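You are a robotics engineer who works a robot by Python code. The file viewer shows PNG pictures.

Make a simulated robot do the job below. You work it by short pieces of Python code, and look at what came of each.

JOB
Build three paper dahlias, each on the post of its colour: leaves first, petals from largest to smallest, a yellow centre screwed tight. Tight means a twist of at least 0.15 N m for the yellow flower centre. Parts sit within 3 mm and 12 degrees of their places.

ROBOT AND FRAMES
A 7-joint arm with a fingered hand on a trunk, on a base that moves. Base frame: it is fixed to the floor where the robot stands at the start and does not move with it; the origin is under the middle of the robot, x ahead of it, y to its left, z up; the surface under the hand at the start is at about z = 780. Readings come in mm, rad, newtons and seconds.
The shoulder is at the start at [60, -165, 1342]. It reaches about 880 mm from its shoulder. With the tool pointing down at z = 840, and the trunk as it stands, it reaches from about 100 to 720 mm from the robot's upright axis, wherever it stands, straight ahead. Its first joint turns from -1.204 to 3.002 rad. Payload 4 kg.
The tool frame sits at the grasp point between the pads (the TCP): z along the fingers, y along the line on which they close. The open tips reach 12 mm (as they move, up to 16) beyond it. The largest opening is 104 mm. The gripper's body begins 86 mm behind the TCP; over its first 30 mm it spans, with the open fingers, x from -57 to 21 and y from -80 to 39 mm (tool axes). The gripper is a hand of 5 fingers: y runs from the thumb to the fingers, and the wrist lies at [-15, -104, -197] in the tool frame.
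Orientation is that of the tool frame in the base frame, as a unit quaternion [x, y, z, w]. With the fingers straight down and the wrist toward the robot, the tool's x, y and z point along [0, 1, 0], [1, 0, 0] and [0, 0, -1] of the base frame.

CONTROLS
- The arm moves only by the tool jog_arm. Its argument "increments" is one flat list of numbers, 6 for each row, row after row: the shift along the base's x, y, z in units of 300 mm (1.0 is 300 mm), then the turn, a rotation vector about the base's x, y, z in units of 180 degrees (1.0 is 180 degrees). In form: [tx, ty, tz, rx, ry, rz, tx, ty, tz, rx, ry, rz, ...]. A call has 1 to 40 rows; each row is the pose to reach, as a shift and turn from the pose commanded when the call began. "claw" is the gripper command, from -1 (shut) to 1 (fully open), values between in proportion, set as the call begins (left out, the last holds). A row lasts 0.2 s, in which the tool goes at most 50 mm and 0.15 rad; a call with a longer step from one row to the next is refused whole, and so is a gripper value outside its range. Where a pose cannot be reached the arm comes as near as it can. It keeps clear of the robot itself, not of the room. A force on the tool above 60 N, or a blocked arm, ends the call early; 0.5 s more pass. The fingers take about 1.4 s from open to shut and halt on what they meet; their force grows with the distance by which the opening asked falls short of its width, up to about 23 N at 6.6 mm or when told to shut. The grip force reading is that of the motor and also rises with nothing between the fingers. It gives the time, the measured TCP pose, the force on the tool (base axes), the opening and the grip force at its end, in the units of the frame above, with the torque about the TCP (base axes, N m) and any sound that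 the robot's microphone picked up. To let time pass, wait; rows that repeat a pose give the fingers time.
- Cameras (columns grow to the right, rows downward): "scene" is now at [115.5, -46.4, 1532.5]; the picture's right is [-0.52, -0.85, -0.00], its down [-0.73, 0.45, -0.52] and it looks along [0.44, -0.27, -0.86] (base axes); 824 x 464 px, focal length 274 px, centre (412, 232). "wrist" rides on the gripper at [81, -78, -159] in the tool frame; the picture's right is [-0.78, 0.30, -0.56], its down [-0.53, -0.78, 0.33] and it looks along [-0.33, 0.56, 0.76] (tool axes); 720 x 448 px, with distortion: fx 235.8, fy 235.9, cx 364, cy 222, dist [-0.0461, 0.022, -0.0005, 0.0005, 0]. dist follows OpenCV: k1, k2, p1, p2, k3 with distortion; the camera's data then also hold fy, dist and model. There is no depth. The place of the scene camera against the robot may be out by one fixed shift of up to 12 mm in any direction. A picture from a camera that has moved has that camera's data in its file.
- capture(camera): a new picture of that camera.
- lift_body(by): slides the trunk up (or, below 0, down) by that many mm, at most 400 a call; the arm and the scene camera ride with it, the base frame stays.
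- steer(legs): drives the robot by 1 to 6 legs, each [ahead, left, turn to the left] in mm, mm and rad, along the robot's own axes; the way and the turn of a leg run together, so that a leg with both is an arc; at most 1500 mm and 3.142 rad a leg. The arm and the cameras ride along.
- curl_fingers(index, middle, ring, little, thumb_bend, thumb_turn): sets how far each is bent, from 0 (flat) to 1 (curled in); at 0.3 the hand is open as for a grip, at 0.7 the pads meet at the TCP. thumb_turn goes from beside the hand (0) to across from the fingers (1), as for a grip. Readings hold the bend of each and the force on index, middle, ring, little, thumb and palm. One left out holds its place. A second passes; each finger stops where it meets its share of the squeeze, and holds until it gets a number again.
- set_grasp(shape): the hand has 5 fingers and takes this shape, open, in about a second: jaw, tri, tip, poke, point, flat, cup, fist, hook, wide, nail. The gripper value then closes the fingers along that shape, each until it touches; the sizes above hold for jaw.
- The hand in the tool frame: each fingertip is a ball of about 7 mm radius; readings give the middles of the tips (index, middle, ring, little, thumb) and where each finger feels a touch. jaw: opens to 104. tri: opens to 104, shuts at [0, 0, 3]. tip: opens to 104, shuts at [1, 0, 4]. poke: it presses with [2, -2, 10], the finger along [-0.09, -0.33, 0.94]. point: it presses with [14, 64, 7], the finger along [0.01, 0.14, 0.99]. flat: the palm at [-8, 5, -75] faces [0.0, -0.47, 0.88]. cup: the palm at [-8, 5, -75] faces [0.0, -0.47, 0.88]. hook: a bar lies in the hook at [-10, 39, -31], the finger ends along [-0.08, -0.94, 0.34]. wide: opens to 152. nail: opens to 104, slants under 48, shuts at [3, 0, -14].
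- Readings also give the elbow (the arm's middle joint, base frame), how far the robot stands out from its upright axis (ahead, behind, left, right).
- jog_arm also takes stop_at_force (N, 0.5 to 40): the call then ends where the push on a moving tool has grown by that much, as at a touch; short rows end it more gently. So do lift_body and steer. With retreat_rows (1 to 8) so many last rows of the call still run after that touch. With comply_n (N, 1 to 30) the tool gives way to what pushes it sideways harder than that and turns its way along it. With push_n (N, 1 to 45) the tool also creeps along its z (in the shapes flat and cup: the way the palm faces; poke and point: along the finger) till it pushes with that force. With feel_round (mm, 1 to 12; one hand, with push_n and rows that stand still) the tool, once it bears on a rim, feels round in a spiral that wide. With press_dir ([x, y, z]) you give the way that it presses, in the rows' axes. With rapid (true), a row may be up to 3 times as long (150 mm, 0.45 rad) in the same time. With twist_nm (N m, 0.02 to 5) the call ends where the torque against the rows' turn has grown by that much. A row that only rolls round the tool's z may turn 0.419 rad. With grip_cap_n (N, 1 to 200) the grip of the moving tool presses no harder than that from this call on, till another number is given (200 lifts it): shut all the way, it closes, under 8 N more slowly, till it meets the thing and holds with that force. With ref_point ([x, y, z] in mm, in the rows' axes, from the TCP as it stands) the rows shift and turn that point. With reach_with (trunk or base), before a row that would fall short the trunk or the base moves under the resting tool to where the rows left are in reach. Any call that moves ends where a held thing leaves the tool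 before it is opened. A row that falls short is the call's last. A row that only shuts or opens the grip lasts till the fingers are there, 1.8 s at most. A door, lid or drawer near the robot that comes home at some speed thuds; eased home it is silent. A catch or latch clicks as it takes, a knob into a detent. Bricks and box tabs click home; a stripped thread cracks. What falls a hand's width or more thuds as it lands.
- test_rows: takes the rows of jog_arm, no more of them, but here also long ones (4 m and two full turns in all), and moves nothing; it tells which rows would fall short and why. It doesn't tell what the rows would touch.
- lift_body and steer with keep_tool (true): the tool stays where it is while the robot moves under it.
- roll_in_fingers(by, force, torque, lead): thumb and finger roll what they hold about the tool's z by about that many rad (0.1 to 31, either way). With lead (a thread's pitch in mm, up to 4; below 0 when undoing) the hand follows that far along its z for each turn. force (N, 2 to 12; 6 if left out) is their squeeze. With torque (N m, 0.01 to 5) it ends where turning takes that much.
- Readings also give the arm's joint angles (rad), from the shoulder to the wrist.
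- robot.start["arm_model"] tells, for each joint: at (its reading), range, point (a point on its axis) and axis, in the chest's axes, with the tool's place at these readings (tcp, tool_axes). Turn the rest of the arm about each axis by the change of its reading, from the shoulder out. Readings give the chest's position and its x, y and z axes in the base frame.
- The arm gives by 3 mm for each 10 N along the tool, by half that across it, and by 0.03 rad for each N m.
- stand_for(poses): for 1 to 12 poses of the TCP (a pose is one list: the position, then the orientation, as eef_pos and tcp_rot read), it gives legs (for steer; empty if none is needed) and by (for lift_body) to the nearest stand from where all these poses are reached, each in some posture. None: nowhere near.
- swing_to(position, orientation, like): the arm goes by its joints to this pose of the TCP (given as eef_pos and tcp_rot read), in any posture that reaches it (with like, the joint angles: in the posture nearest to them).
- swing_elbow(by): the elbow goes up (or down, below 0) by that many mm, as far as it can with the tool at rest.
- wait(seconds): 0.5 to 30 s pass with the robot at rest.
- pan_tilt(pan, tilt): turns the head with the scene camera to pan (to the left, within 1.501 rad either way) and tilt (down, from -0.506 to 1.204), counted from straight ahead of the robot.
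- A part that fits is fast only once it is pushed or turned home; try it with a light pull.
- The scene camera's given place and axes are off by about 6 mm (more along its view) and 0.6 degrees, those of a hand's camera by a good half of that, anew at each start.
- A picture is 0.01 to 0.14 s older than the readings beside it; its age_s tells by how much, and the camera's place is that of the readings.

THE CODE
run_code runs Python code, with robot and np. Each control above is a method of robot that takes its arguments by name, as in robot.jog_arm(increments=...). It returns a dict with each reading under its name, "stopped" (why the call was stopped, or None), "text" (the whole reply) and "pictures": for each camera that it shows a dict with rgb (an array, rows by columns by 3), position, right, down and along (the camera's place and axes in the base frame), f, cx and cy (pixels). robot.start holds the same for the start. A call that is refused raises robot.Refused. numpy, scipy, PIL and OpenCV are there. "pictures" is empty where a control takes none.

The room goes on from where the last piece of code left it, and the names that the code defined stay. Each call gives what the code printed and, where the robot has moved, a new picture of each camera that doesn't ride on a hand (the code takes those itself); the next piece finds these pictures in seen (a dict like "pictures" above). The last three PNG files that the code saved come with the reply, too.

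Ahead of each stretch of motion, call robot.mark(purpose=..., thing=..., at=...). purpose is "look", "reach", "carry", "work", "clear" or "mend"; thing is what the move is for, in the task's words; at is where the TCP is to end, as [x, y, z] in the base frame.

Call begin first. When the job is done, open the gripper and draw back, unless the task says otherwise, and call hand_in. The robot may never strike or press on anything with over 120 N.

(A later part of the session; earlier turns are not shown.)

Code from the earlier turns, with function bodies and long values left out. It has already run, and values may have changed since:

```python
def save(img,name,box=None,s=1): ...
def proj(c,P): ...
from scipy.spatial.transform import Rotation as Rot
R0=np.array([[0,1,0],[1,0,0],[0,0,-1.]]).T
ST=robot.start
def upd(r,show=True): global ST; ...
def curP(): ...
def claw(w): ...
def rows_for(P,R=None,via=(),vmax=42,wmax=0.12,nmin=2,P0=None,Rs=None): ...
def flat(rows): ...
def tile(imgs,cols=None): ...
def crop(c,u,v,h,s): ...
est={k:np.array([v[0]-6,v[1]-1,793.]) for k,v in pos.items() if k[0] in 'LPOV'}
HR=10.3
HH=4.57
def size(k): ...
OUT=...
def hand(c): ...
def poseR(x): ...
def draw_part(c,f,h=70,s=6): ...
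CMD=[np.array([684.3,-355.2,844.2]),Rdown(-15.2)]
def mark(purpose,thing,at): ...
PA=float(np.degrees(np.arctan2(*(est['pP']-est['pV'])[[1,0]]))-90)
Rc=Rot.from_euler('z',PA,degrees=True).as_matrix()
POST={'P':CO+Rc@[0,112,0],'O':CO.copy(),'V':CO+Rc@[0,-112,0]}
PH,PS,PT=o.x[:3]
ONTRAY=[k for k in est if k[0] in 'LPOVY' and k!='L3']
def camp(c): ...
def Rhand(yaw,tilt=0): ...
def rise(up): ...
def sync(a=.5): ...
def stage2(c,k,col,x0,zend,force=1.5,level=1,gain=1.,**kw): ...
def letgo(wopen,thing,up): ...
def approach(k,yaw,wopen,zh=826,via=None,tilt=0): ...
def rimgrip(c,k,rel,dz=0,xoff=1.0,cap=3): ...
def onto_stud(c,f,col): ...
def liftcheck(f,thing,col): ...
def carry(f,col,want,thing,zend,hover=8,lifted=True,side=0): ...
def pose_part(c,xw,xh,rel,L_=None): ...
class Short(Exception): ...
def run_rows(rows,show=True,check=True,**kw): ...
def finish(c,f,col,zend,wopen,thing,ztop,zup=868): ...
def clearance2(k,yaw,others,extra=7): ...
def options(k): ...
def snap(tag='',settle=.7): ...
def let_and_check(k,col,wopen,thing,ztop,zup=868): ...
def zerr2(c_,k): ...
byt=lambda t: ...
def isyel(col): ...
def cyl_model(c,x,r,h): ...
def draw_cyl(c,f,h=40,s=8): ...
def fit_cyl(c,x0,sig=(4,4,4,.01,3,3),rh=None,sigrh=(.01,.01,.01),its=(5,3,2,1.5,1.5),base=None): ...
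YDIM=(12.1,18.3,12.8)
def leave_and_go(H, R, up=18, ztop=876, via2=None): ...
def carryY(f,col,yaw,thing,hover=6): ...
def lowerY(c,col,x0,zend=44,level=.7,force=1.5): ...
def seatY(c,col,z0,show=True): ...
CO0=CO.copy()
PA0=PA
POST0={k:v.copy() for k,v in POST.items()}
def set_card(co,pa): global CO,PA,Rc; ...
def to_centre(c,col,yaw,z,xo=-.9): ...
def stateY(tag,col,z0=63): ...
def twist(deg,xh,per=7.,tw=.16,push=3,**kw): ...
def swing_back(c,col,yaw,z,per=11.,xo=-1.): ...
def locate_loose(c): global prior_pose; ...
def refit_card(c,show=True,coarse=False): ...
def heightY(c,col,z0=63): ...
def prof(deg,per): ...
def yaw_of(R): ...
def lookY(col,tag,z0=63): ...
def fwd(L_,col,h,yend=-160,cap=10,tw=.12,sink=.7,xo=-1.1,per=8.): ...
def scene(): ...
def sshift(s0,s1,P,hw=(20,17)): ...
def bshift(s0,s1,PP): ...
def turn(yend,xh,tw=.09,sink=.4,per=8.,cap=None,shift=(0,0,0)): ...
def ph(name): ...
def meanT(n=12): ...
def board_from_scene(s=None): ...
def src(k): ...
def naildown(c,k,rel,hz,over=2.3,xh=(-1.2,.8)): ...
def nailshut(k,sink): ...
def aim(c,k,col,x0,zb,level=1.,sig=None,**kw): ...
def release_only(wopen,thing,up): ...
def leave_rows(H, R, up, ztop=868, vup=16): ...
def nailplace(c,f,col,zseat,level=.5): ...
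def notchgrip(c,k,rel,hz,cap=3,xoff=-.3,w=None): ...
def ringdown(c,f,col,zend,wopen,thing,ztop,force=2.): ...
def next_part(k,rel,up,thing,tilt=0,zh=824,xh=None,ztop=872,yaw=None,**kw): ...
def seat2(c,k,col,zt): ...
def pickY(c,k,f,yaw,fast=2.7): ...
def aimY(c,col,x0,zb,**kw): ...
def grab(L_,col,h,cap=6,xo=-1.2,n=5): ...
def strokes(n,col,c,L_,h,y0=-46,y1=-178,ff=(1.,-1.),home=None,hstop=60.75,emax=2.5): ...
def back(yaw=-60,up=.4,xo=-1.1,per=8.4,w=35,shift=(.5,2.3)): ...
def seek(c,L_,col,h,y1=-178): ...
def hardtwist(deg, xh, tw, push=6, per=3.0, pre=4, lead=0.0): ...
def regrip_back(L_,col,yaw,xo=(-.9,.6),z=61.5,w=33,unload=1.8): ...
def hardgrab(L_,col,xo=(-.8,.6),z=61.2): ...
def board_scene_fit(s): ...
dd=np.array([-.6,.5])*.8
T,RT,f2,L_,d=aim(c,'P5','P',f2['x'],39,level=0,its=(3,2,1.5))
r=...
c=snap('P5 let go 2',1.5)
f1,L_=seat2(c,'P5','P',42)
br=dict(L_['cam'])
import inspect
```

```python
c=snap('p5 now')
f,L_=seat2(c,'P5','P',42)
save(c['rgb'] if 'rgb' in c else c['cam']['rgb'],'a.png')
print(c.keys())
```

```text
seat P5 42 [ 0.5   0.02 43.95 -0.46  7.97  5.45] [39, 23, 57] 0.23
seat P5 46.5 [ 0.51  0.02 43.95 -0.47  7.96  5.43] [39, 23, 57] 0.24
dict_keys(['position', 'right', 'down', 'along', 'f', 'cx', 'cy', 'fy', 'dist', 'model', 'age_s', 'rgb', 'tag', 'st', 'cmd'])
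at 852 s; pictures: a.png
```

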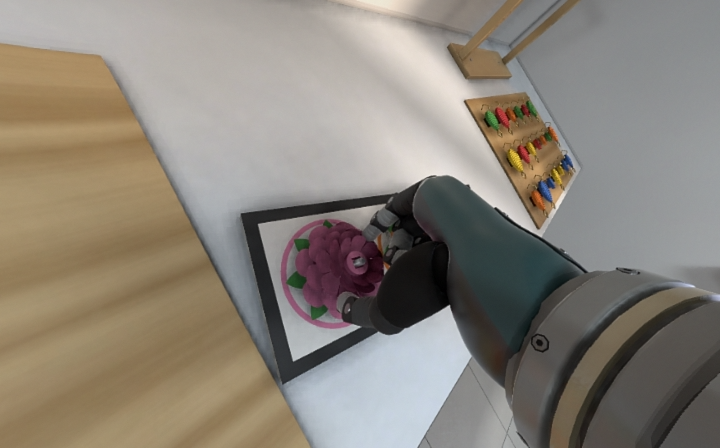

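```python
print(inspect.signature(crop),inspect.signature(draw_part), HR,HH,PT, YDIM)
for n in ['OUT','RIM','PROF','SZ','DIM']:
    if n in globals():
        v=globals()[n]
        print(n,type(v), (list(v.keys()) if isinstance(v,dict) else ''))
o=OUT[size('P5')][0]; print(np.hypot(o[:,0],o[:,1]).min(),np.hypot(o[:,0],o[:,1]).max(),o[:,2].min(),o[:,2].max())
o=OUT[size('P4')][0]; print(np.hypot(o[:,0],o[:,1]).min(),np.hypot(o[:,0],o[:,1]).max(),o[:,2].min(),o[:,2].max())
uv=np.round(proj(L_['cam'],f['x'][:3])[0]).astype(int)
save(tile([crop(c,*uv,45,10),draw_part(L_['cam'],f,45,10)]),'a.png')
print(c['st'].keys() if isinstance(c['st'],dict) else type(c['st']))
print(ST.get('fingertips'),ST.get('finger forces'), ST.get('contact_force'))
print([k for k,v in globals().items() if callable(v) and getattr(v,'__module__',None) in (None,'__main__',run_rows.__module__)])
```

```text
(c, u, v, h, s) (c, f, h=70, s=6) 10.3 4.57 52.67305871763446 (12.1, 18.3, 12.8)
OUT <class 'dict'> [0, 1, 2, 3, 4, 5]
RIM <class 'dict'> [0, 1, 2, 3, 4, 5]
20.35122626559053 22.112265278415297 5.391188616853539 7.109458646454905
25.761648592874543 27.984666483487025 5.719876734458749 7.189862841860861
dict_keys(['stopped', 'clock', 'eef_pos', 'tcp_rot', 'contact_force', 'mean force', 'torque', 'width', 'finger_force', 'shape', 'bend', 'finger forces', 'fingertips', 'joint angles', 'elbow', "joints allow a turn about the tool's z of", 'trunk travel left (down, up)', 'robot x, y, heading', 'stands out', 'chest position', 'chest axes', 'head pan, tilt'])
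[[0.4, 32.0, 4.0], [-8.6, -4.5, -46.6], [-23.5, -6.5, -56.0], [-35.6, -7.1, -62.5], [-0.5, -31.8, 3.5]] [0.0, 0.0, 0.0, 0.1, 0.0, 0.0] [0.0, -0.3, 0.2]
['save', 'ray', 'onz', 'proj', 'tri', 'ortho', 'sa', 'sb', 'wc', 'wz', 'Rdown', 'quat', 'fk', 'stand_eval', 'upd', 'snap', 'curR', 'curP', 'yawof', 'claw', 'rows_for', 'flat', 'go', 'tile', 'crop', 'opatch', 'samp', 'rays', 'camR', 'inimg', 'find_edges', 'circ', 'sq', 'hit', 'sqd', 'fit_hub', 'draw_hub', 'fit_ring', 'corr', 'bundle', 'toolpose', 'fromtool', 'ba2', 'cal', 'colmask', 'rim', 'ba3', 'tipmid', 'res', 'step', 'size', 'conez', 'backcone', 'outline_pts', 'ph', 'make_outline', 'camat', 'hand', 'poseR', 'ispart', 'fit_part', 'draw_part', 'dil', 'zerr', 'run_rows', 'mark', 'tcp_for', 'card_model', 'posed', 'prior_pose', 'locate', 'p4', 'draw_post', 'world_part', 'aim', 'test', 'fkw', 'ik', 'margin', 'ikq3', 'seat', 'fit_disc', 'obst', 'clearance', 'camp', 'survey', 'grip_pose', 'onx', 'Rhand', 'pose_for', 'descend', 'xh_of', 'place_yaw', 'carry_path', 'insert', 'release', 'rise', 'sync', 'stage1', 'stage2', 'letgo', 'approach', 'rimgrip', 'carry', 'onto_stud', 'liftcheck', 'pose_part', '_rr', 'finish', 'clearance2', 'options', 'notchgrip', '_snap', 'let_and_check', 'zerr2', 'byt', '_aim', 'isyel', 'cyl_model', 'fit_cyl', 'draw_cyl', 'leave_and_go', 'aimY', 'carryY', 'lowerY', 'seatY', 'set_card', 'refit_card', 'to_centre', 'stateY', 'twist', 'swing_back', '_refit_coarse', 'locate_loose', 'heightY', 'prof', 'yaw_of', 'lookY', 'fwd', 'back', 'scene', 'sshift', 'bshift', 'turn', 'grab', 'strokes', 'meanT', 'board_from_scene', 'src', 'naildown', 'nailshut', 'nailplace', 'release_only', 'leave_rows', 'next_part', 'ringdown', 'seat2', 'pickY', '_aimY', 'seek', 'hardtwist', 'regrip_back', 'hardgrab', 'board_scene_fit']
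at 852 s; pictures: a.png
```

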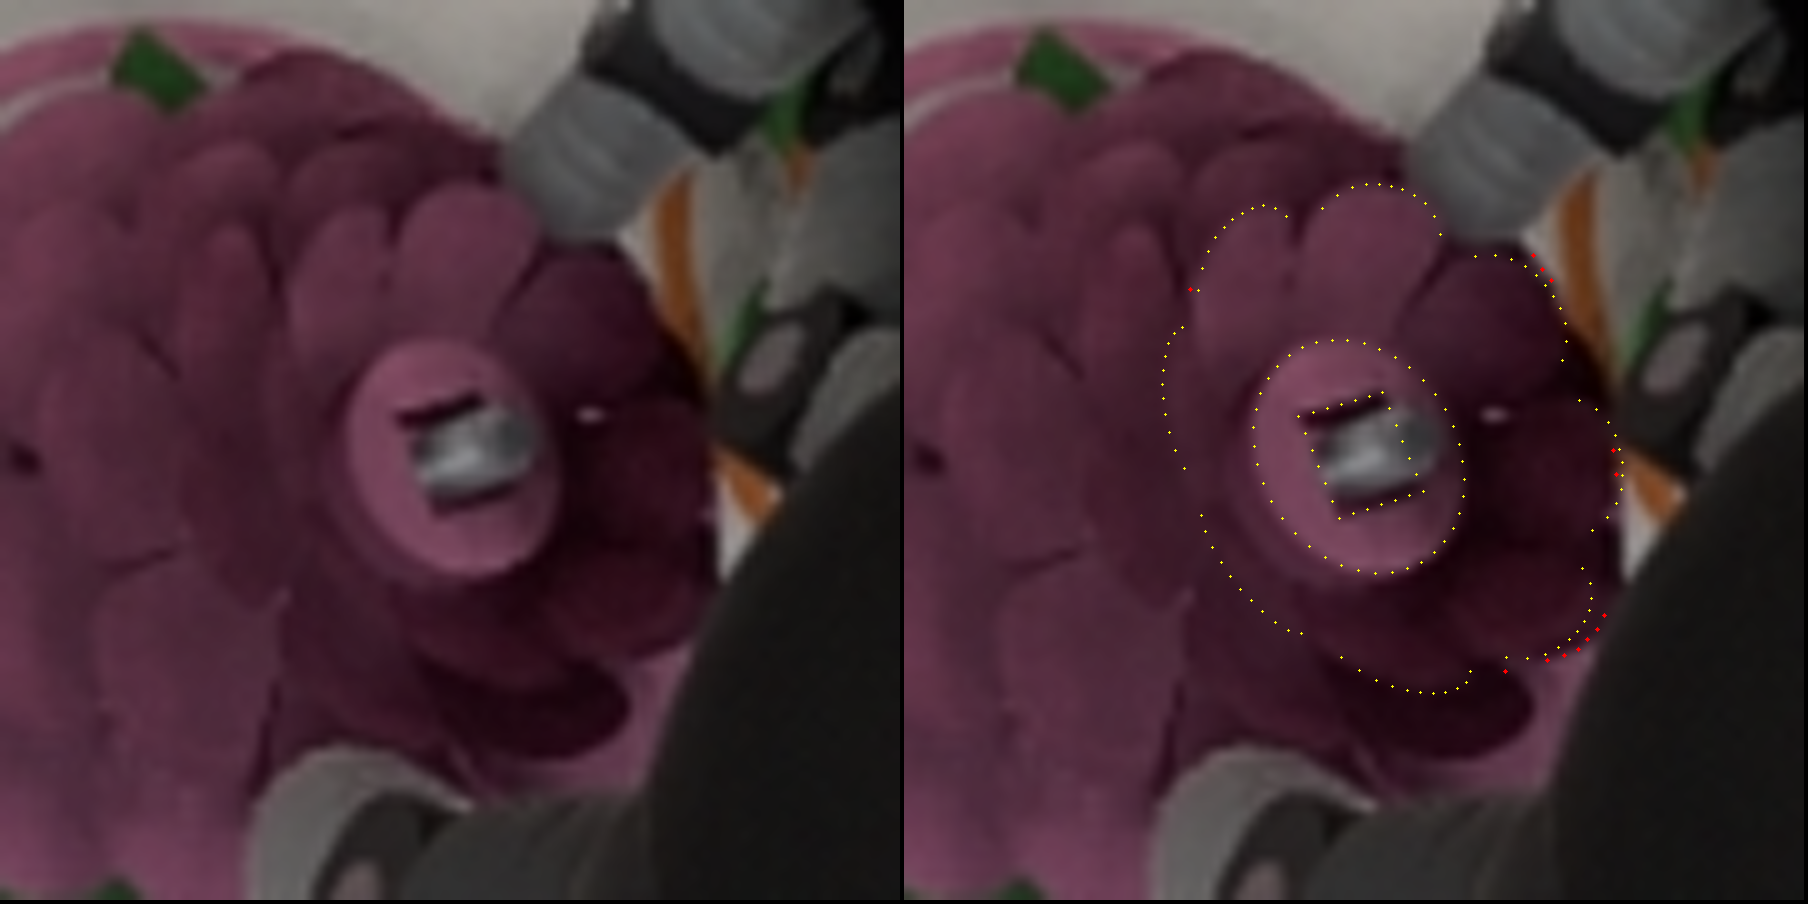

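```python
tips=np.array(ST['fingertips'])
Pi=L_['P']+L_['R']@tips[0]; Pt_=L_['P']+L_['R']@tips[4]
print('index',Pi-POST['P'],'thumb',Pt_-POST['P'], 'TCP',L_['P']-POST['P'])
def pts(k,x): 
    return x[:3]+OUT[size(k)][0]@poseR(x).T
x5=f['x']; s5=np.r_[POST['P']+[0,0,42],PA,0,0]; s4=np.r_[POST['P']+[0,0,36],PA,0,0]
u=(Pt_-Pi); u[2]=0; u/=np.linalg.norm(u); print(u,np.degrees(np.arctan2(u[1],u[0])))
for dz in(0,1,2,3):
  for s in (0,1,2,3,4,5):
    q=Pi+u*s+[0,0,dz]; qt=Pt_+u*s+[0,0,dz]
    print(dz,s,[round(float(np.linalg.norm(p-q,axis=1).min()),1) for p in(pts('P5',x5),pts('P5',s5),pts('P4',s4))],'thumb',[round(float(np.linalg.norm(p-qt,axis=1).min()),1) for p in(pts('P5',x5),pts('P5',s5),pts('P4',s4))])
```

```text
index [  9.82 -28.38  45.41] thumb [-11.29  31.72  49.07] TCP [-0.78  1.56 50.98]
[-0.33  0.94  0.  ] 109.35075542253573
0 0 [8.7, 9.7, 3.1] thumb [14.8, 12.8, 8.2]
0 1 [7.8, 8.8, 2.5] thumb [15.7, 13.8, 8.9]
0 2 [6.9, 7.9, 2.3] thumb [16.7, 14.8, 9.7]
0 3 [6.0, 7.0, 2.4] thumb [17.7, 15.7, 10.5]
0 4 [5.2, 6.1, 3.0] thumb [18.6, 16.7, 11.4]
0 5 [4.3, 5.2, 3.7] thumb [19.6, 17.7, 12.2]
1 0 [8.6, 9.5, 3.9] thumb [14.5, 12.9, 9.0]
1 1 [7.7, 8.5, 3.4] thumb [15.5, 13.9, 9.6]
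1 2 [6.8, 7.6, 3.3] thumb [16.5, 14.8, 10.4]
1 3 [5.9, 6.7, 3.4] thumb [17.4, 15.8, 11.1]
1 4 [5.1, 5.8, 3.8] thumb [18.4, 16.8, 11.9]
1 5 [4.3, 4.9, 4.4] thumb [19.4, 17.7, 12.8]
2 0 [8.7, 9.3, 4.7] thumb [14.3, 13.0, 9.8]
2 1 [7.7, 8.4, 4.4] thumb [15.3, 14.0, 10.4]
2 2 [6.8, 7.4, 4.3] thumb [16.3, 14.9, 11.1]
2 3 [6.0, 6.5, 4.4] thumb [17.3, 15.9, 11.8]
2 4 [5.1, 5.6, 4.7] thumb [18.3, 16.9, 12.5]
2 5 [4.4, 4.8, 5.2] thumb [19.2, 17.8, 13.3]
3 0 [8.8, 9.3, 5.7] thumb [14.2, 13.3, 10.6]
3 1 [7.9, 8.3, 5.4] thumb [15.2, 14.2, 11.2]
3 2 [7.0, 7.4, 5.3] thumb [16.2, 15.1, 11.8]
3 3 [6.2, 6.5, 5.3] thumb [17.1, 16.1, 12.5]
3 4 [5.4, 5.6, 5.6] thumb [18.1, 17.0, 13.2]
3 5 [4.7, 4.7, 6.0] thumb [19.1, 18.0, 13.9]
at 852 s; pictures: none, as the robot has not moved
```

```python
sync(.5)
mark('clear','smallest pink petal ring',CMD[0]+[0,0,20])
r=run_rows([[0,0,z/300,0,0,0] for z in(2,7,14,20)]); print(r['finger forces'])
c=snap('p5 after rise',.5)
f,L_=seat2(c,'P5','P',42)
uv=np.round(proj(L_['cam'],f['x'][:3])[0]).astype(int)
save(tile([crop(c,*uv,50,9),draw_part(L_['cam'],f,50,9)]),'a.png'); print(POST,PA)
```

```text
t 853.0 pos [490.0, -453.8, 865.9] q [0.986, 0.163, 0.014, -0.028] F [0.5, 0.4, 0.1] T [0.0, 0.01, -0.01] w 49.6 ff 0.1 stop None
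   reading - commanded [ 1.26 -0.68  0.2 ] [-0.02 -0.04  0.11]
[0.1, 0.1, 0.0, 0.0, 0.1, 0.1]
seat P5 42 [ 0.04  1.05 42.88 -0.09  0.49  0.71] [36, 23, 69] 0.21
seat P5 46.5 [-0.63  0.02 44.78 -0.08 13.55  4.69] [13, 14, 46] 0.32
{'P': array([ 488.83, -455.58,  794.45]), 'O': array([ 435.91, -554.29,  794.45]), 'V': array([ 382.99, -653.  ,  794.45])} -28.195800337500753
at 853 s; pictures: scene, a.png
```

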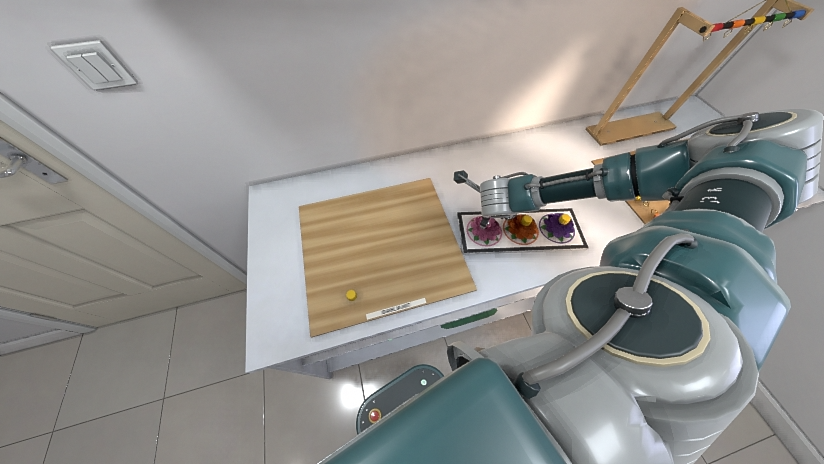

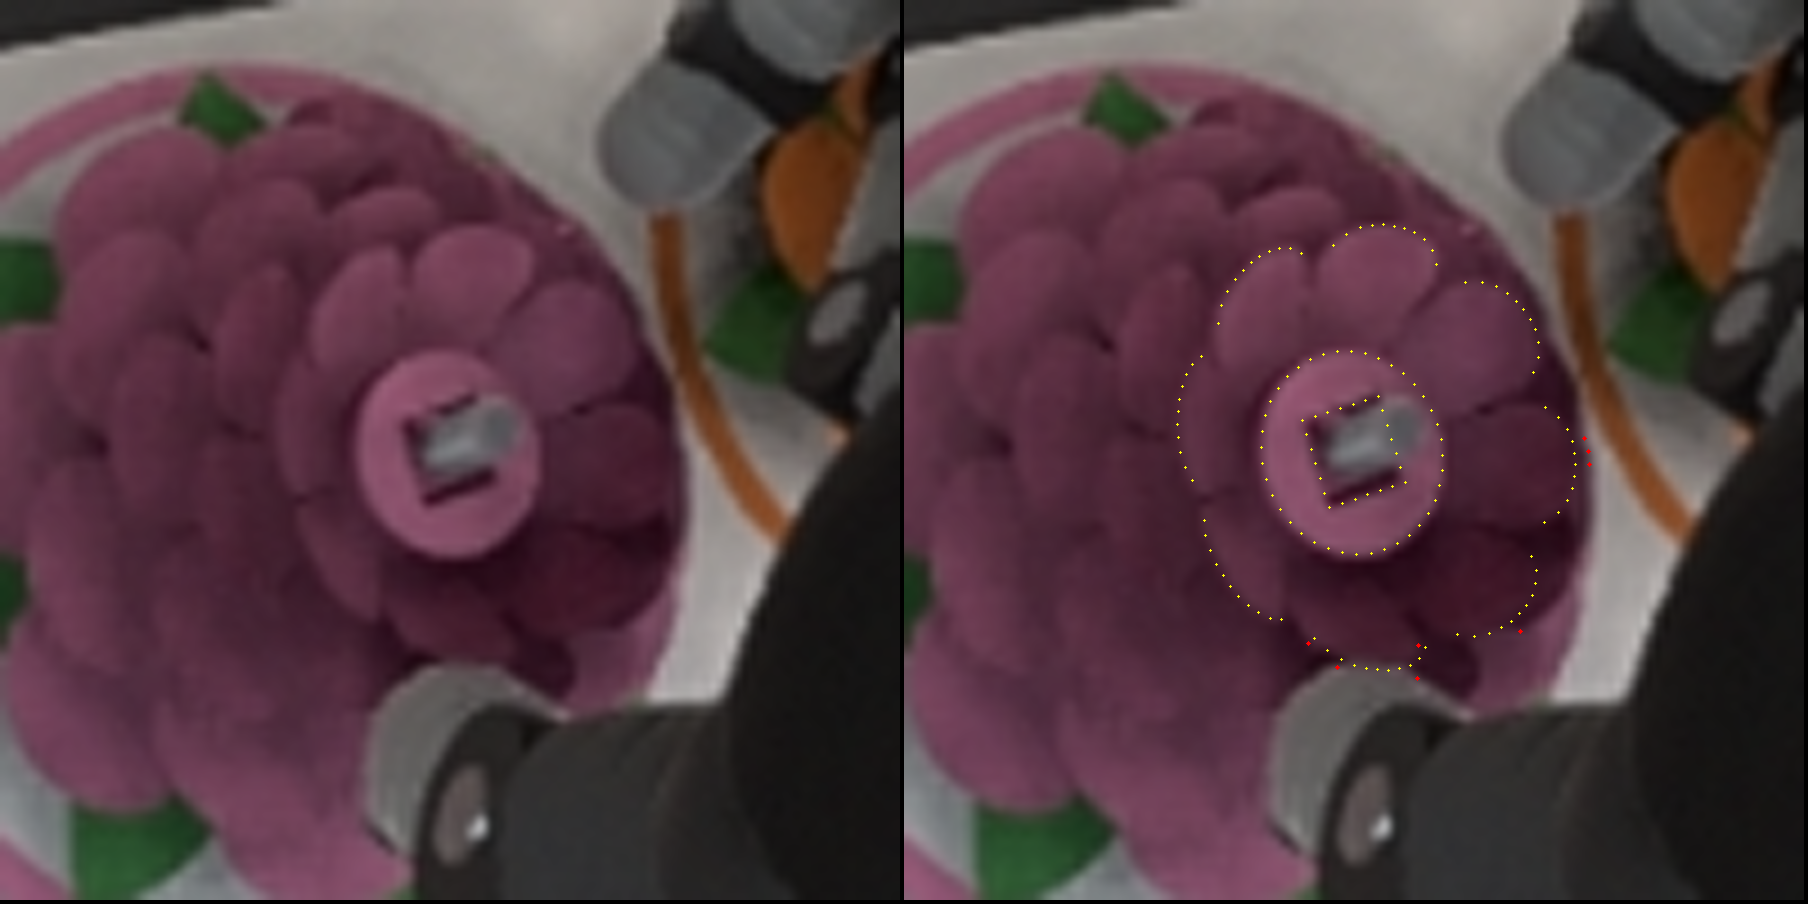

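```python
if 'P5' in ONTRAY: ONTRAY.remove('P5')
print(ONTRAY, est['Y1'])
thing='yellow centre of the pink dahlia'
sync(.3); R=Rhand(-30)@R0; H=np.r_[est['Y1'][:2],831]; P0=CMD[0]; d=H-P0; L=np.linalg.norm(d[:2])
via=[np.r_[(P0+d*(50/L))[:2],874],np.r_[(H-d*(120/L))[:2],864]]
rows=rows_for(H,R,via,P0=P0,Rs=CMD[1])
print(robot.test_rows(increments=flat(np.r_[rows,rows[-1:]-[0,0,27/300,0,0,0]]))['text'].split('\n')[0])
mark('reach',thing,np.r_[est['Y1'][:2],803]); r=run_rows(rows); print(r['joint angles']); sync(.5)
upd(robot.set_grasp(shape='tri'))
c=snap('over Y1'); f=fit_cyl(camp(c),[*est['Y1'],0,0,0],sig=(4,4,.01,.01,.01,.01)); print(f['x'],f['n'],f['rms'])
save(draw_cyl(camp(c),f,45,8),'a.png')
```

```text
['Y1'] [510.4 -24.4 805.1]
every row is in reach
t 856.5 pos [509.9, -24.0, 831.9] q [0.866, 0.5, -0.001, -0.001] F [-0.1, -0.5, -0.2] T [-0.01, 0.0, -0.01] w 49.3 ff 0.1 stop None
   reading - commanded [-0.5  0.4  0.9] [0.04 0.16 0.  ]
[0.993, 0.415, -1.915, 1.941, 0.347, -1.717, 2.288]
t 857.4 pos [510.0, -23.9, 831.4] q [0.866, 0.5, -0.001, -0.001] F [0.3, -1.4, 0.1] T [0.01, -0.03, -0.01] w 96.6 ff 0.0 stop None
[510.38 -24.65 805.1   -0.    -0.    -0.  ] [24, 18, 22, 9] 0.25
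at 858 s; pictures: scene, a.png
```

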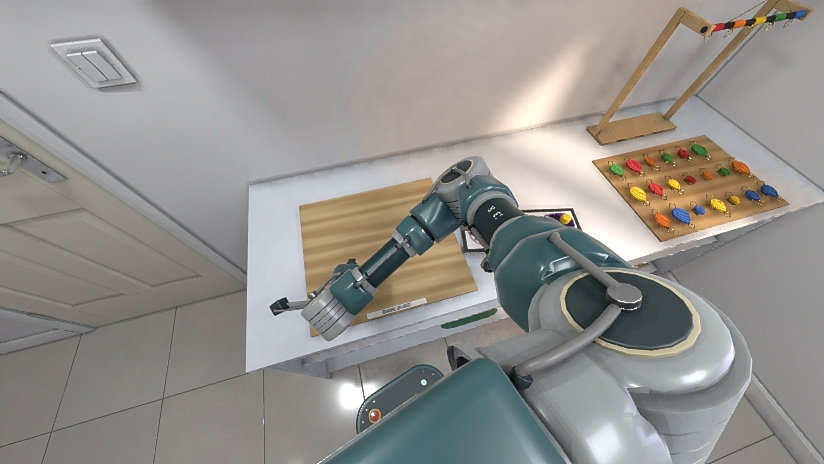

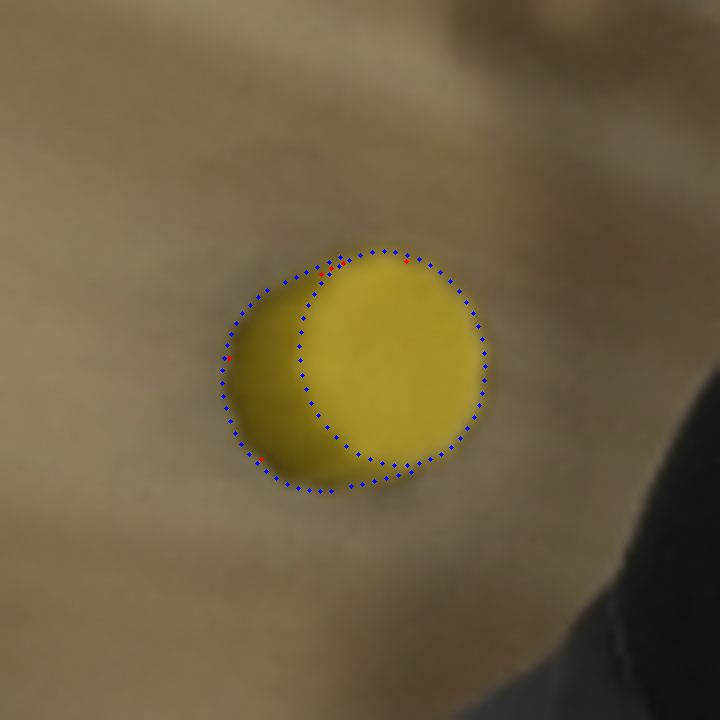

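```python
c,f=pickY(c,'Y1',f,-30)
```

```text
t 862.8 pos [510.9, -24.2, 801.8] q [0.866, 0.5, -0.001, -0.001] F [0.8, 0.2, 1.2] T [0.0, 0.01, -0.03] w 34.7 ff 0.0 stop None
   reading - commanded [-0.51  1.15 -1.92] [0.05 0.2  0.  ]
[0.1, 0.0, 0.0, 0.0, 0.1, 0.0] [7.9, 23.7, 3.9] [-8.3, 24.0, 3.6] [-0.2, -25.0, 2.8]
[-0.74 -0.28  2.34  0.    0.    0.  ] [-0.99 -0.22  1.89 -0.   -0.03 -0.07] [15, 19, 22, 12] 0.21
t 864.7 pos [511.1, -24.3, 802.1] q [0.866, 0.5, -0.001, -0.001] F [0.7, -0.7, 0.5] T [0.0, 0.0, 0.01] w 17.9 ff 5.4 stop None
   reading - commanded [-0.3   1.17 -1.62] [0.05 0.2  0.  ]
[1.8, 3.8, 0.1, 0.0, 4.8, 0.0] [[6.6, 12.4, 3.7], [-4.4, 12.1, 3.2], None, None, [0.3, -12.8, 3.5]]
[-0.86 -0.52  0.61 -0.    0.43 -2.36] [25, 12, 17, 4] 0.2
at 865 s; pictures: scene, a.png
```

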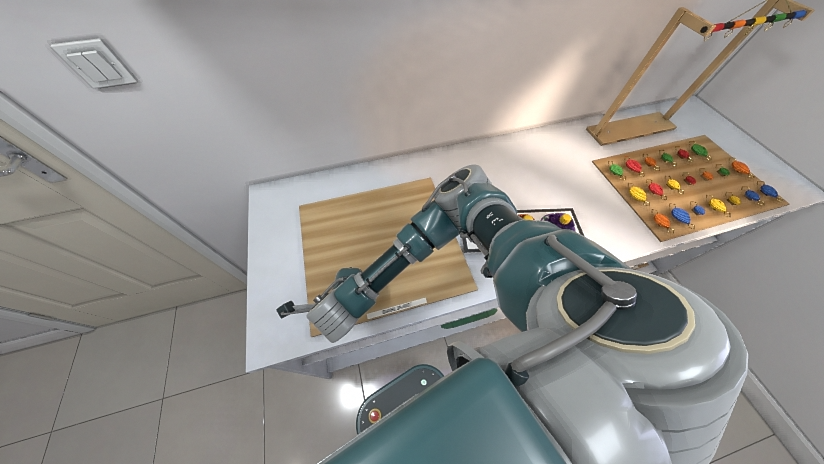

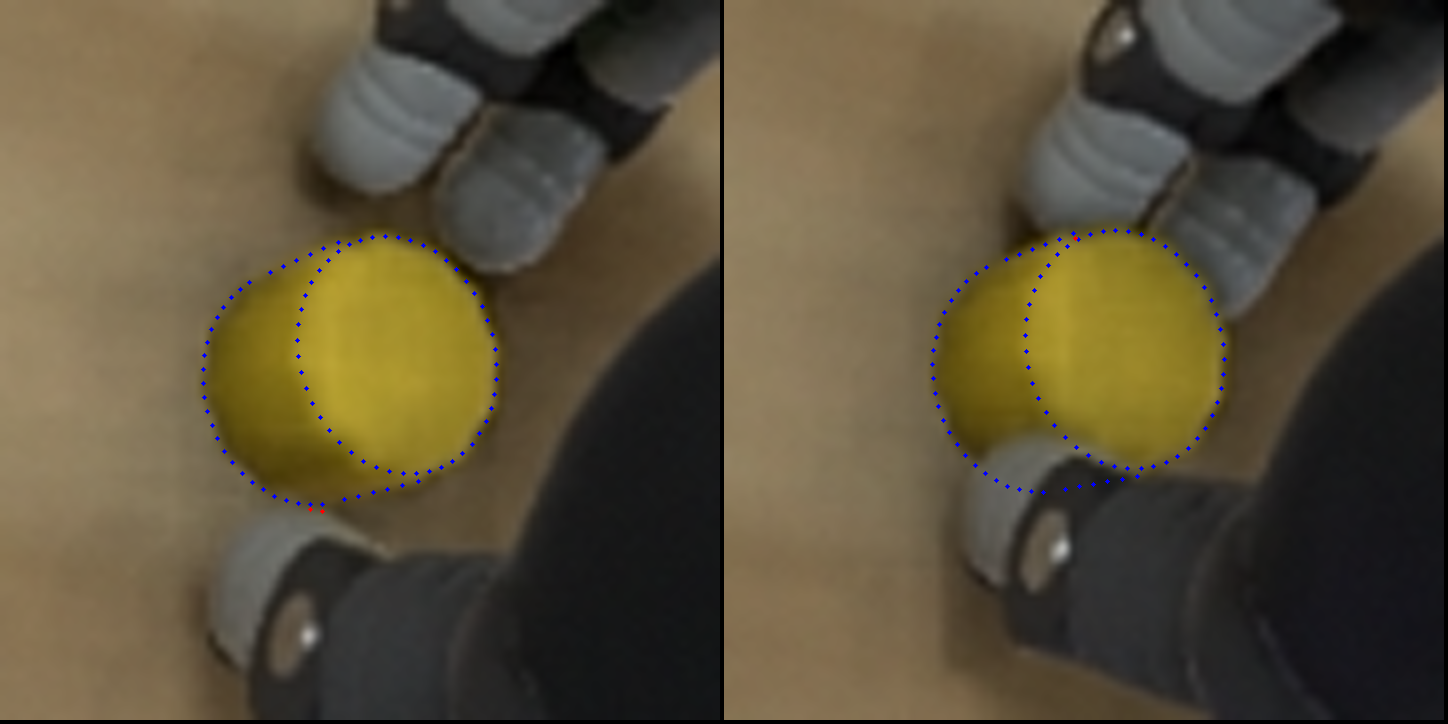

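```python
ONTRAY.remove('Y1')
c,f=carryY(f,'P',-52,thing)
```

```text
t 869.3 pos [491.0, -454.2, 871.8] q [0.945, 0.327, 0.001, 0.0] F [0.3, 0.0, -0.1] T [0.02, 0.0, 0.0] w 18.3 ff 5.5 stop None
   reading - commanded [1.81 1.23 1.01] [ 0.04 -0.11  0.17]
[1.084, 1.513, -1.899, 1.984, 0.34, -1.012, 2.039] [2.4, 3.7, 0.0, 0.0, 5.4, 0.1] [[6.6, 12.4, 4.2], [-4.8, 12.1, 4.4], None, None, [0.0, -12.7, 3.9]]
board moved [25.63 34.58] -13.25 n [49, 21, 0, 78] 0.143 z err -1.1
in hand [-0.84 -0.69  0.16 -0.    1.38 -3.87] [23, 0, 18, 5] 0.25 card [49, 21, 0, 78] 0.143 [-0.86 -1.02 -0.26 -0.02 -0.01 -0.18] 
 underside-post [ 0.52  0.18 58.75] top-post [-0.61  0.88 77.  ] tilt [-3.56  2.19]
at 869 s; pictures: scene, a.png
```

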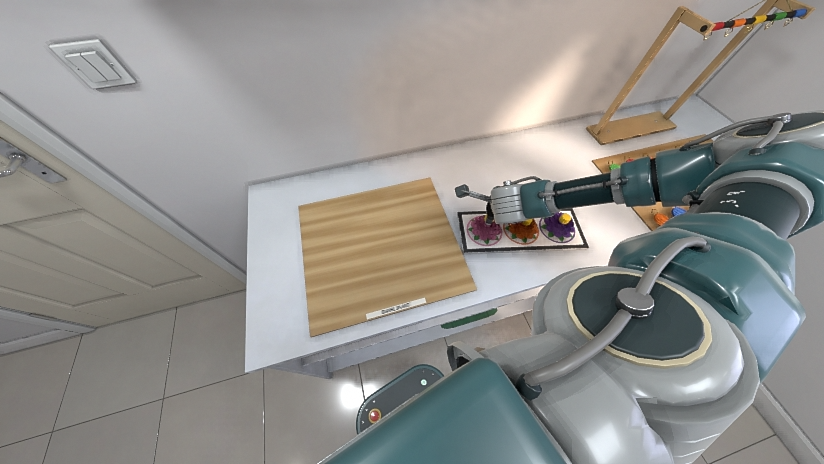

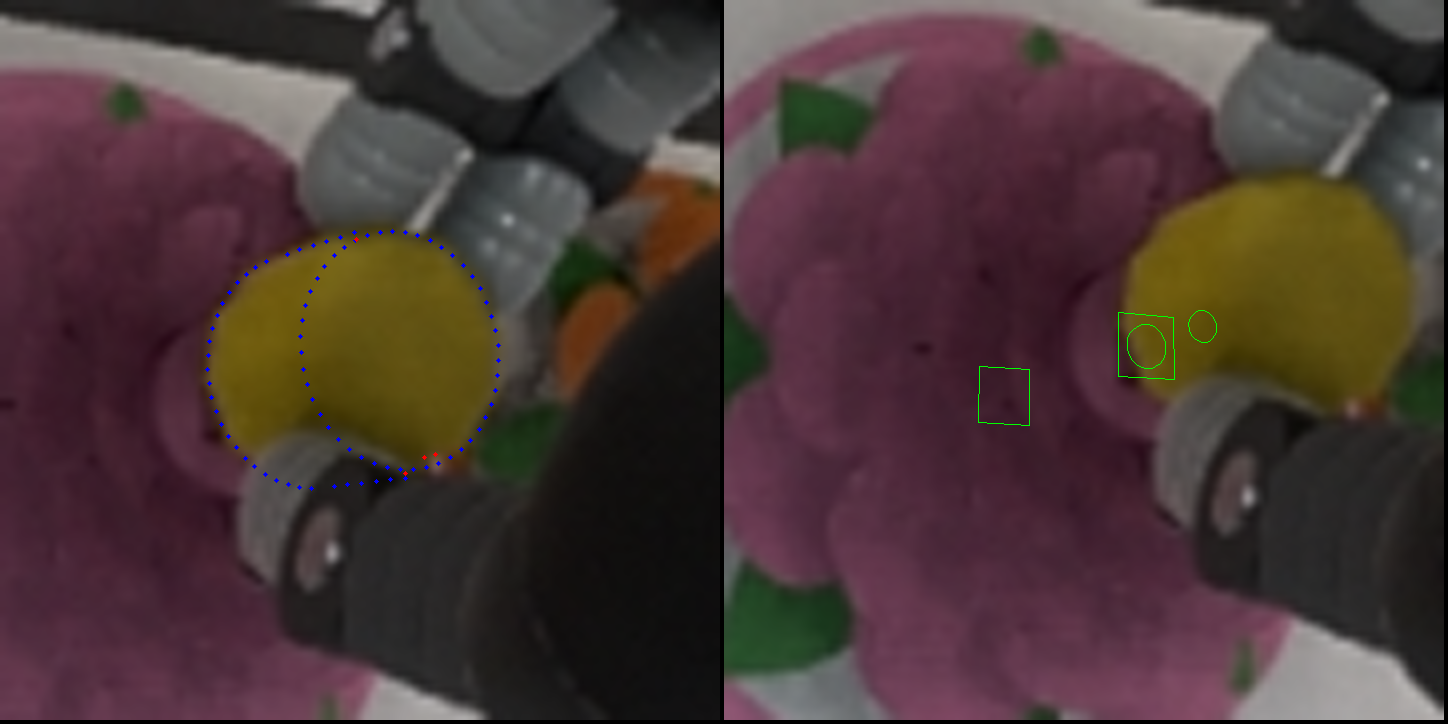

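```python
r=lowerY(c,'P',f['x'],zend=44.6,level=0,force=2)
c,f_,L_,h,xh=lookY('P','s',64)
save(draw_cyl(L_['cam'],f_,45,8),'a.png')
for deg in (126,130,134,138):
    s=prof(deg,8); rows=np.c_[np.zeros((len(s),5)),-deg*s/180]
    print(deg,robot.test_rows(increments=flat(rows))['text'].split('\n')[0])
print(ST["joints allow a turn about the tool's z of"])
```

```text
t 871.5 pos [489.2, -454.4, 857.4] q [0.945, 0.327, 0.001, 0.0] F [0.0, 0.4, -0.4] T [-0.01, -0.02, -0.01] w 19.8 ff 4.1 stop None
   reading - commanded [-0.35  0.47 -0.06] [ 0.02 -0.05  0.09]
underside now about 44.6 [1.059, 1.485, -1.909, 1.953, 0.314, -0.997, 2.075] [1.4, 2.5, 0.0, 0.0, 3.7, 0.1] [[6.0, 12.2, 3.4], [-7.6, 12.4, 3.9], None, None, [-1.7, -12.7, 3.8]]
board moved [24.62 35.03] -13.24 n [46, 20, 0, 74] 0.136 z err -0.3
   top 64.68 [13, 3, 15, 5] axis in hand [-0.12 -0.26  1.21] TCP z 63.5 yaw -52.0
126 would fall short: row 16, 17 (row 16: joint 6, 7 at its end (1 is at the shoulder); short by 3.0 mm and 0.157 rad; another posture of the arm reaches the last pose; with reach_with the robot looks for a place from which the rows are in reach)
130 would fall short: row 16, 17, 18 (row 16: joint 6, 7 at its end (1 is at the shoulder); short by 1.0 mm and 0.105 rad; another posture of the arm reaches the last pose; with reach_with the robot looks for a place from which the rows are in reach)
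134 would fall short: row 16, 17, 18 (row 16: joint 6, 7 at its end (1 is at the shoulder); short by 2.0 mm and 0.157 rad; another posture of the arm reaches the last pose; with reach_with the robot looks for a place from which the rows are in reach)
138 would fall short: row 16, 17, 18, 19 (row 16: joint 6, 7 at its end (1 is at the shoulder); short by 1.0 mm and 0.105 rad; another posture of the arm reaches the last pose; with reach_with the robot looks for a place from which the rows are in reach)
[1.571, -0.873]
at 872 s; pictures: scene, a.png
```

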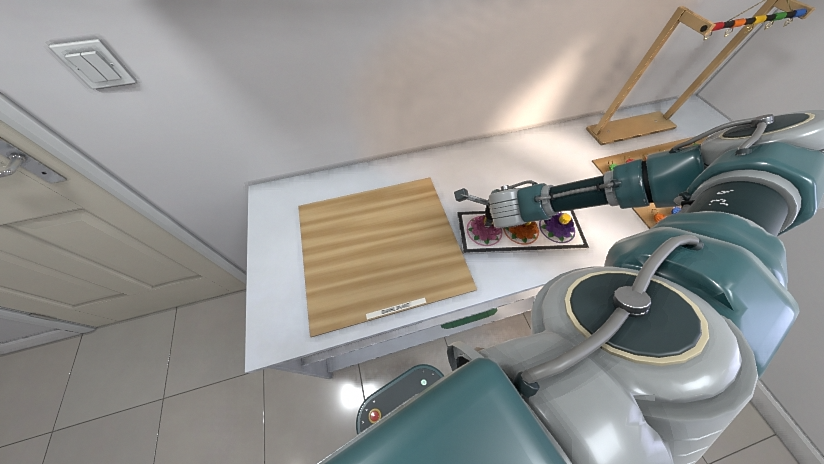

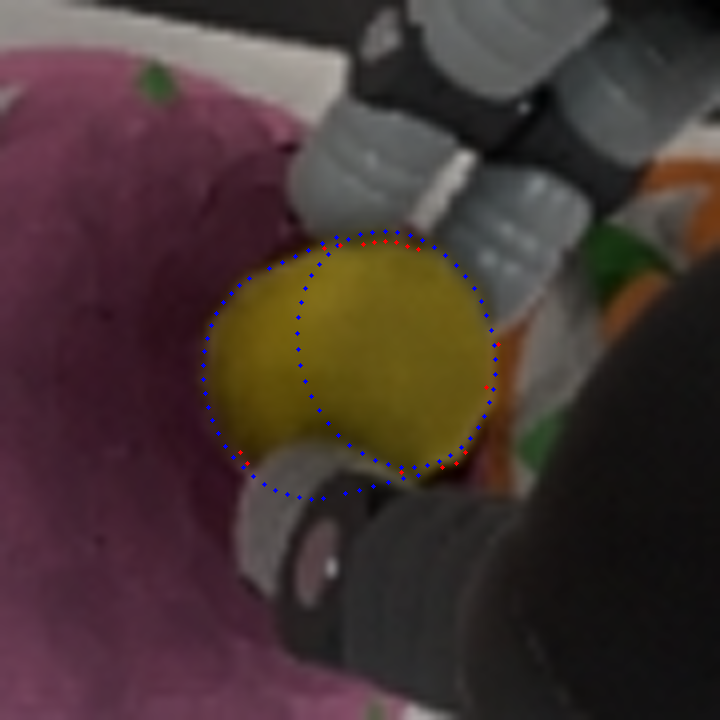

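```python
for deg in (100,104,108,112,116,-15,-25,-35,-45):
    s=prof(deg,8); rows=np.c_[np.zeros((len(s),5)),-deg*s/180]
    print(deg,robot.test_rows(increments=flat(rows))['text'].split('\n')[0][:110])
print(CO0,PA0,POST0)
```

```text
100 every row is in reach
104 every row is in reach
108 every row is in reach
112 every row is in reach
116 every row is in reach
-15 every row is in reach
-25 every row is in reach
-35 every row is in reach
-45 every row is in reach
[ 410.65 -589.43  794.45] -14.968193101596256 {'P': array([ 439.58, -481.23,  794.45]), 'O': array([ 410.65, -589.43,  794.45]), 'V': array([ 381.72, -697.63,  794.45])}
at 872 s; pictures: scene
```

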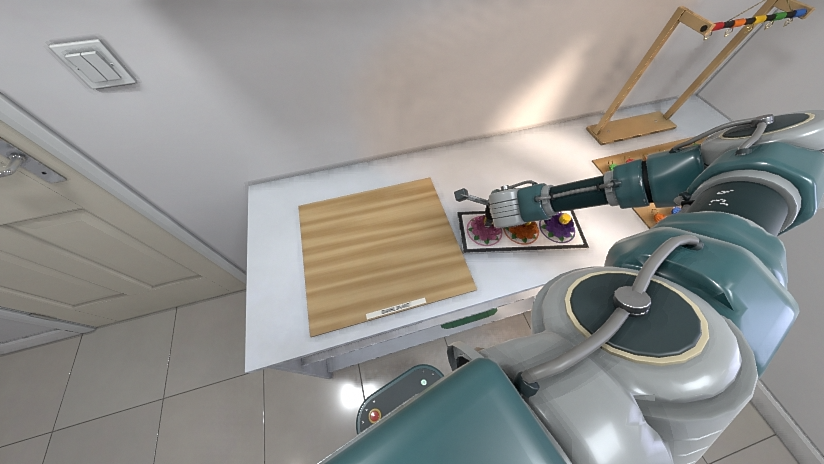

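```python
mark('work',thing,POST['P']+[0,0,62])
r=twist(110,xh,per=8,tw=.1,push=2.5)
if not r['stopped']:
    r=back(-32,up=0); print(r['joint angles'])
c,f_,L_,h,xh=lookY('P','s',64)
save(draw_cyl(L_['cam'],f_,45,8),'a.png')
```

```text
t 875.3 pos [487.7, -455.7, 862.7] q [0.808, -0.59, -0.001, 0.001] F [-0.2, -0.2, -3.3] T [0.03, -0.01, -0.01] w 15.5 ff 5.9 stop None
   reading - commanded [0. 0. 0.] [0. 0. 0.]
turned -110.0 [2.1, 3.4, 0.1, 0.0, 3.1, 0.0] [0.485, 1.042, -0.764, 1.408, 1.065, -1.951, 3.042]
t 880.3 back None [-0.72 -1.14  1.74]
[0.169, 1.56, -1.033, 1.941, 0.188, -0.728, 1.84]
board moved [23.4  35.11] -14.03 n [65, 32, 2, 87] 0.138 z err -0.3
   top 64.62 [21, 15, 20, 11] axis in hand [-0.94 -2.51 -5.02] TCP z 69.6 yaw -32.3
at 880 s; pictures: scene, a.png
```

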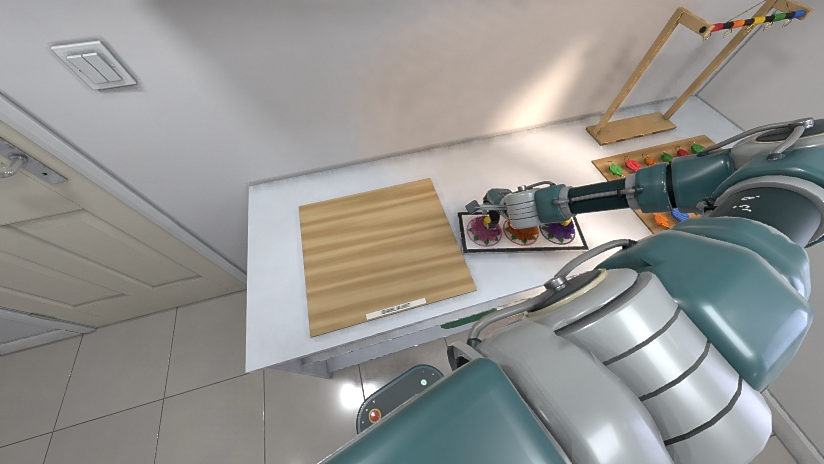

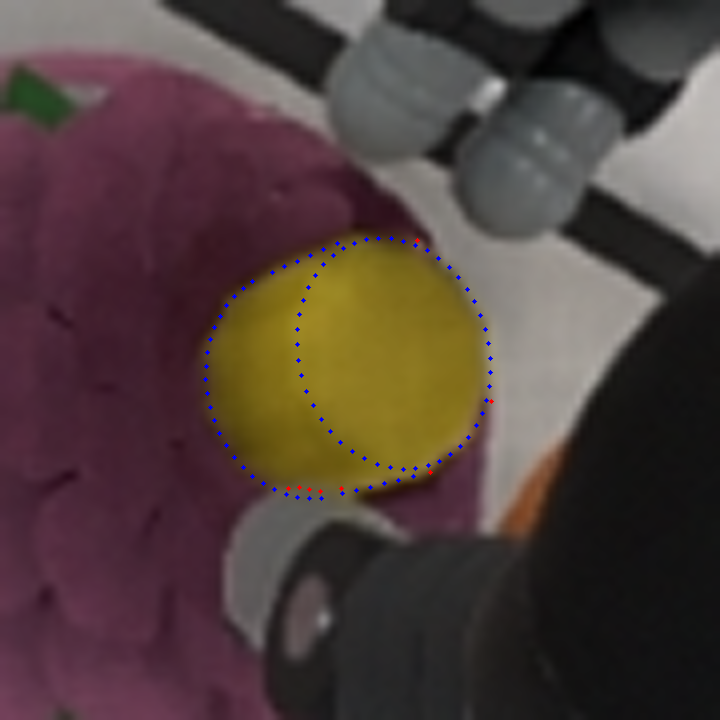

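```python
def maxturn(lo=-150,hi=-184):
    y0=yaw_of(CMD[1]); y0-=360*(y0>90); best=None
    for y1 in range(lo,hi-1,-4):
        deg=y0-y1; s=prof(deg,8); rows=np.c_[np.zeros((len(s),5)),-deg*s/180]
        if 'every row' in robot.test_rows(increments=flat(rows))['text'].split('\n')[0]: best=y1
        else: break
    return best
print(maxturn()); sync(.4)
rs,c,L_,h=strokes(1,'P',c,L_,h,y0=-32,y1=-160,ff=(.3,-1.5),emax=0)
print(ST['joint angles'],maxturn())
f_,_=heightY(c,'P',h); save(draw_cyl(L_['cam'],f_,45,8),'a.png')
```

```text
-182
t 881.8 grab [-1.1 -2.3 -5.9] [2.1, 1.7, 0.1, 0.1, 3.7, 0.0] 19.9 
t 886.3 turned -127.9 F [1.5, 0.0, -1.2] T [0.0, -0.04, 0.07] [2.1, 2.5, 0.1, 0.0, 4.8, 0.0] w 18.9 None [ 0.63  1.46 -1.12] [0.433, 1.016, -0.695, 1.41, 0.995, -1.963, 2.991]
t 892.2 back None [-0.44 -0.33 -0.42]
board moved [22.4  35.53] -14.03 n [61, 32, 0, 87] 0.148 z err -0.4
   top 63.86 [21, 10, 19, 11] axis in hand [-2.37 -1.26 -0.55] TCP z 64.4 yaw -32.2
[0.195, 1.557, -1.063, 1.932, 0.182, -0.716, 1.843] -182
at 892 s; pictures: scene, a.png
```

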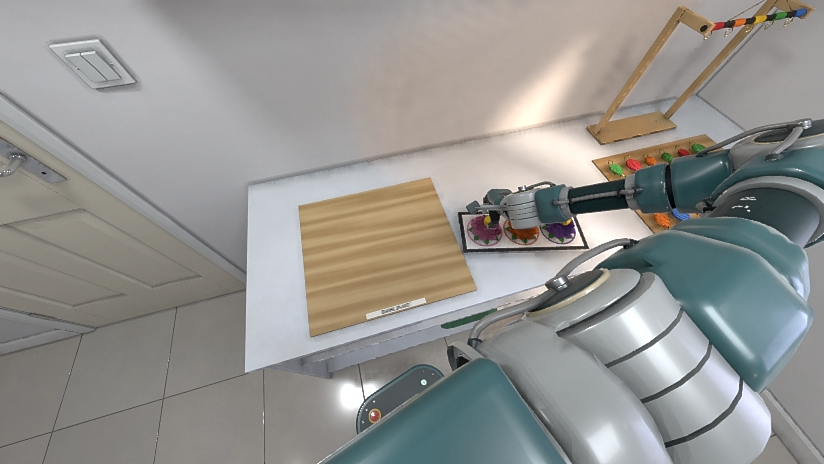

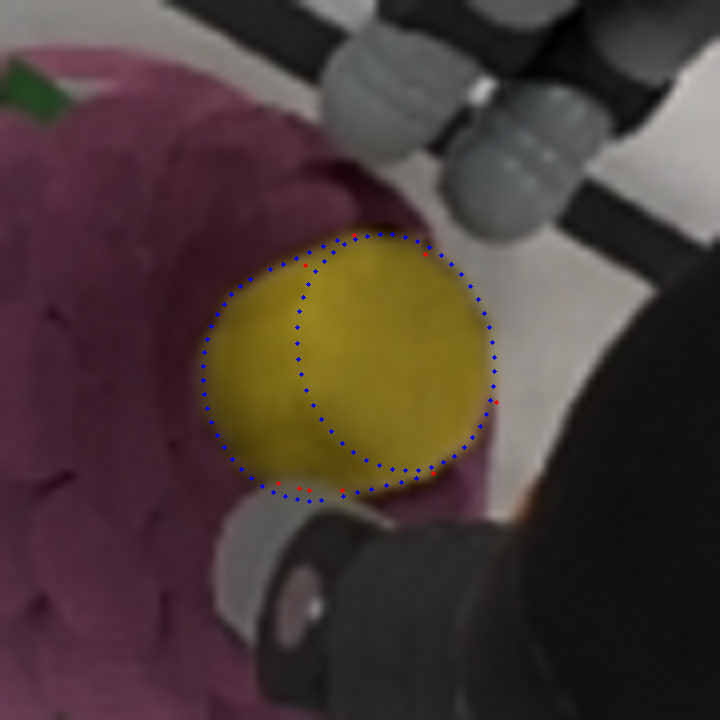

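```python
r,ok=grab(L_,'P',h,cap=10)
if ok:
    d=(POST0['P']-POST['P']); d[2]=0; print(d)
    mark('mend','board with the three posts',CMD[0]+d)
    s=prof(np.linalg.norm(d),5)
    r=run_rows(np.c_[np.outer(s,d/300),np.zeros((len(s),3))],stop_at_force=14); print(r['finger forces'],r.get('touch'))
    P_new=POST['P']+d; pa=PA+9.8
    set_card((P_new-Rot.from_euler('z',pa,degrees=True).as_matrix()@[0,112,0])[:2],pa)
    c=snap('dragged',.5); refit_card(c,coarse=True)
    c,f_,L_,h,xh=lookY('P','s',h)
    save(c['rgb'],'b.png'); save(draw_cyl(L_['cam'],f_,45,8),'a.png'); print(POST)
```

```text
t 893.6 grab [-1.7 -0.4 -1.5] [3.4, 4.1, 0.0, 0.1, 7.7, 0.0] 16.6 
[-47.77 -25.29   0.  ]
t 896.5 pos [442.7, -480.9, 856.5] q [0.875, 0.485, 0.002, 0.003] F [0.7, 0.5, -0.7] T [0.0, -0.01, 0.04] w 18.1 ff 9.3 stop None
   reading - commanded [ 0.66 -0.29 -1.05] [-0.09 -0.27 -0.  ]
[5.0, 5.4, 0.0, 0.1, 8.6, 0.0] [[6.1, 11.3, 4.3], [-5.7, 11.8, 4.1], None, None, [-0.7, -12.2, 2.6]]
board moved [-18.61   6.61] -10.57 n [63, 33, 1, 85] 0.148 z err -0.3
board moved [-18.6    6.61] -10.57 n [64, 32, 1, 85] 0.152 z err -0.3
   top 63.61 [20, 13, 16, 4] axis in hand [-0.96 -0.61  0.51] TCP z 63.1 yaw -32.2
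{'P': array([ 440.33, -481.76,  794.45]), 'O': array([ 392.05, -582.82,  794.45]), 'V': array([ 343.77, -683.88,  794.45])}
at 896 s; pictures: scene, b.png, a.png
```

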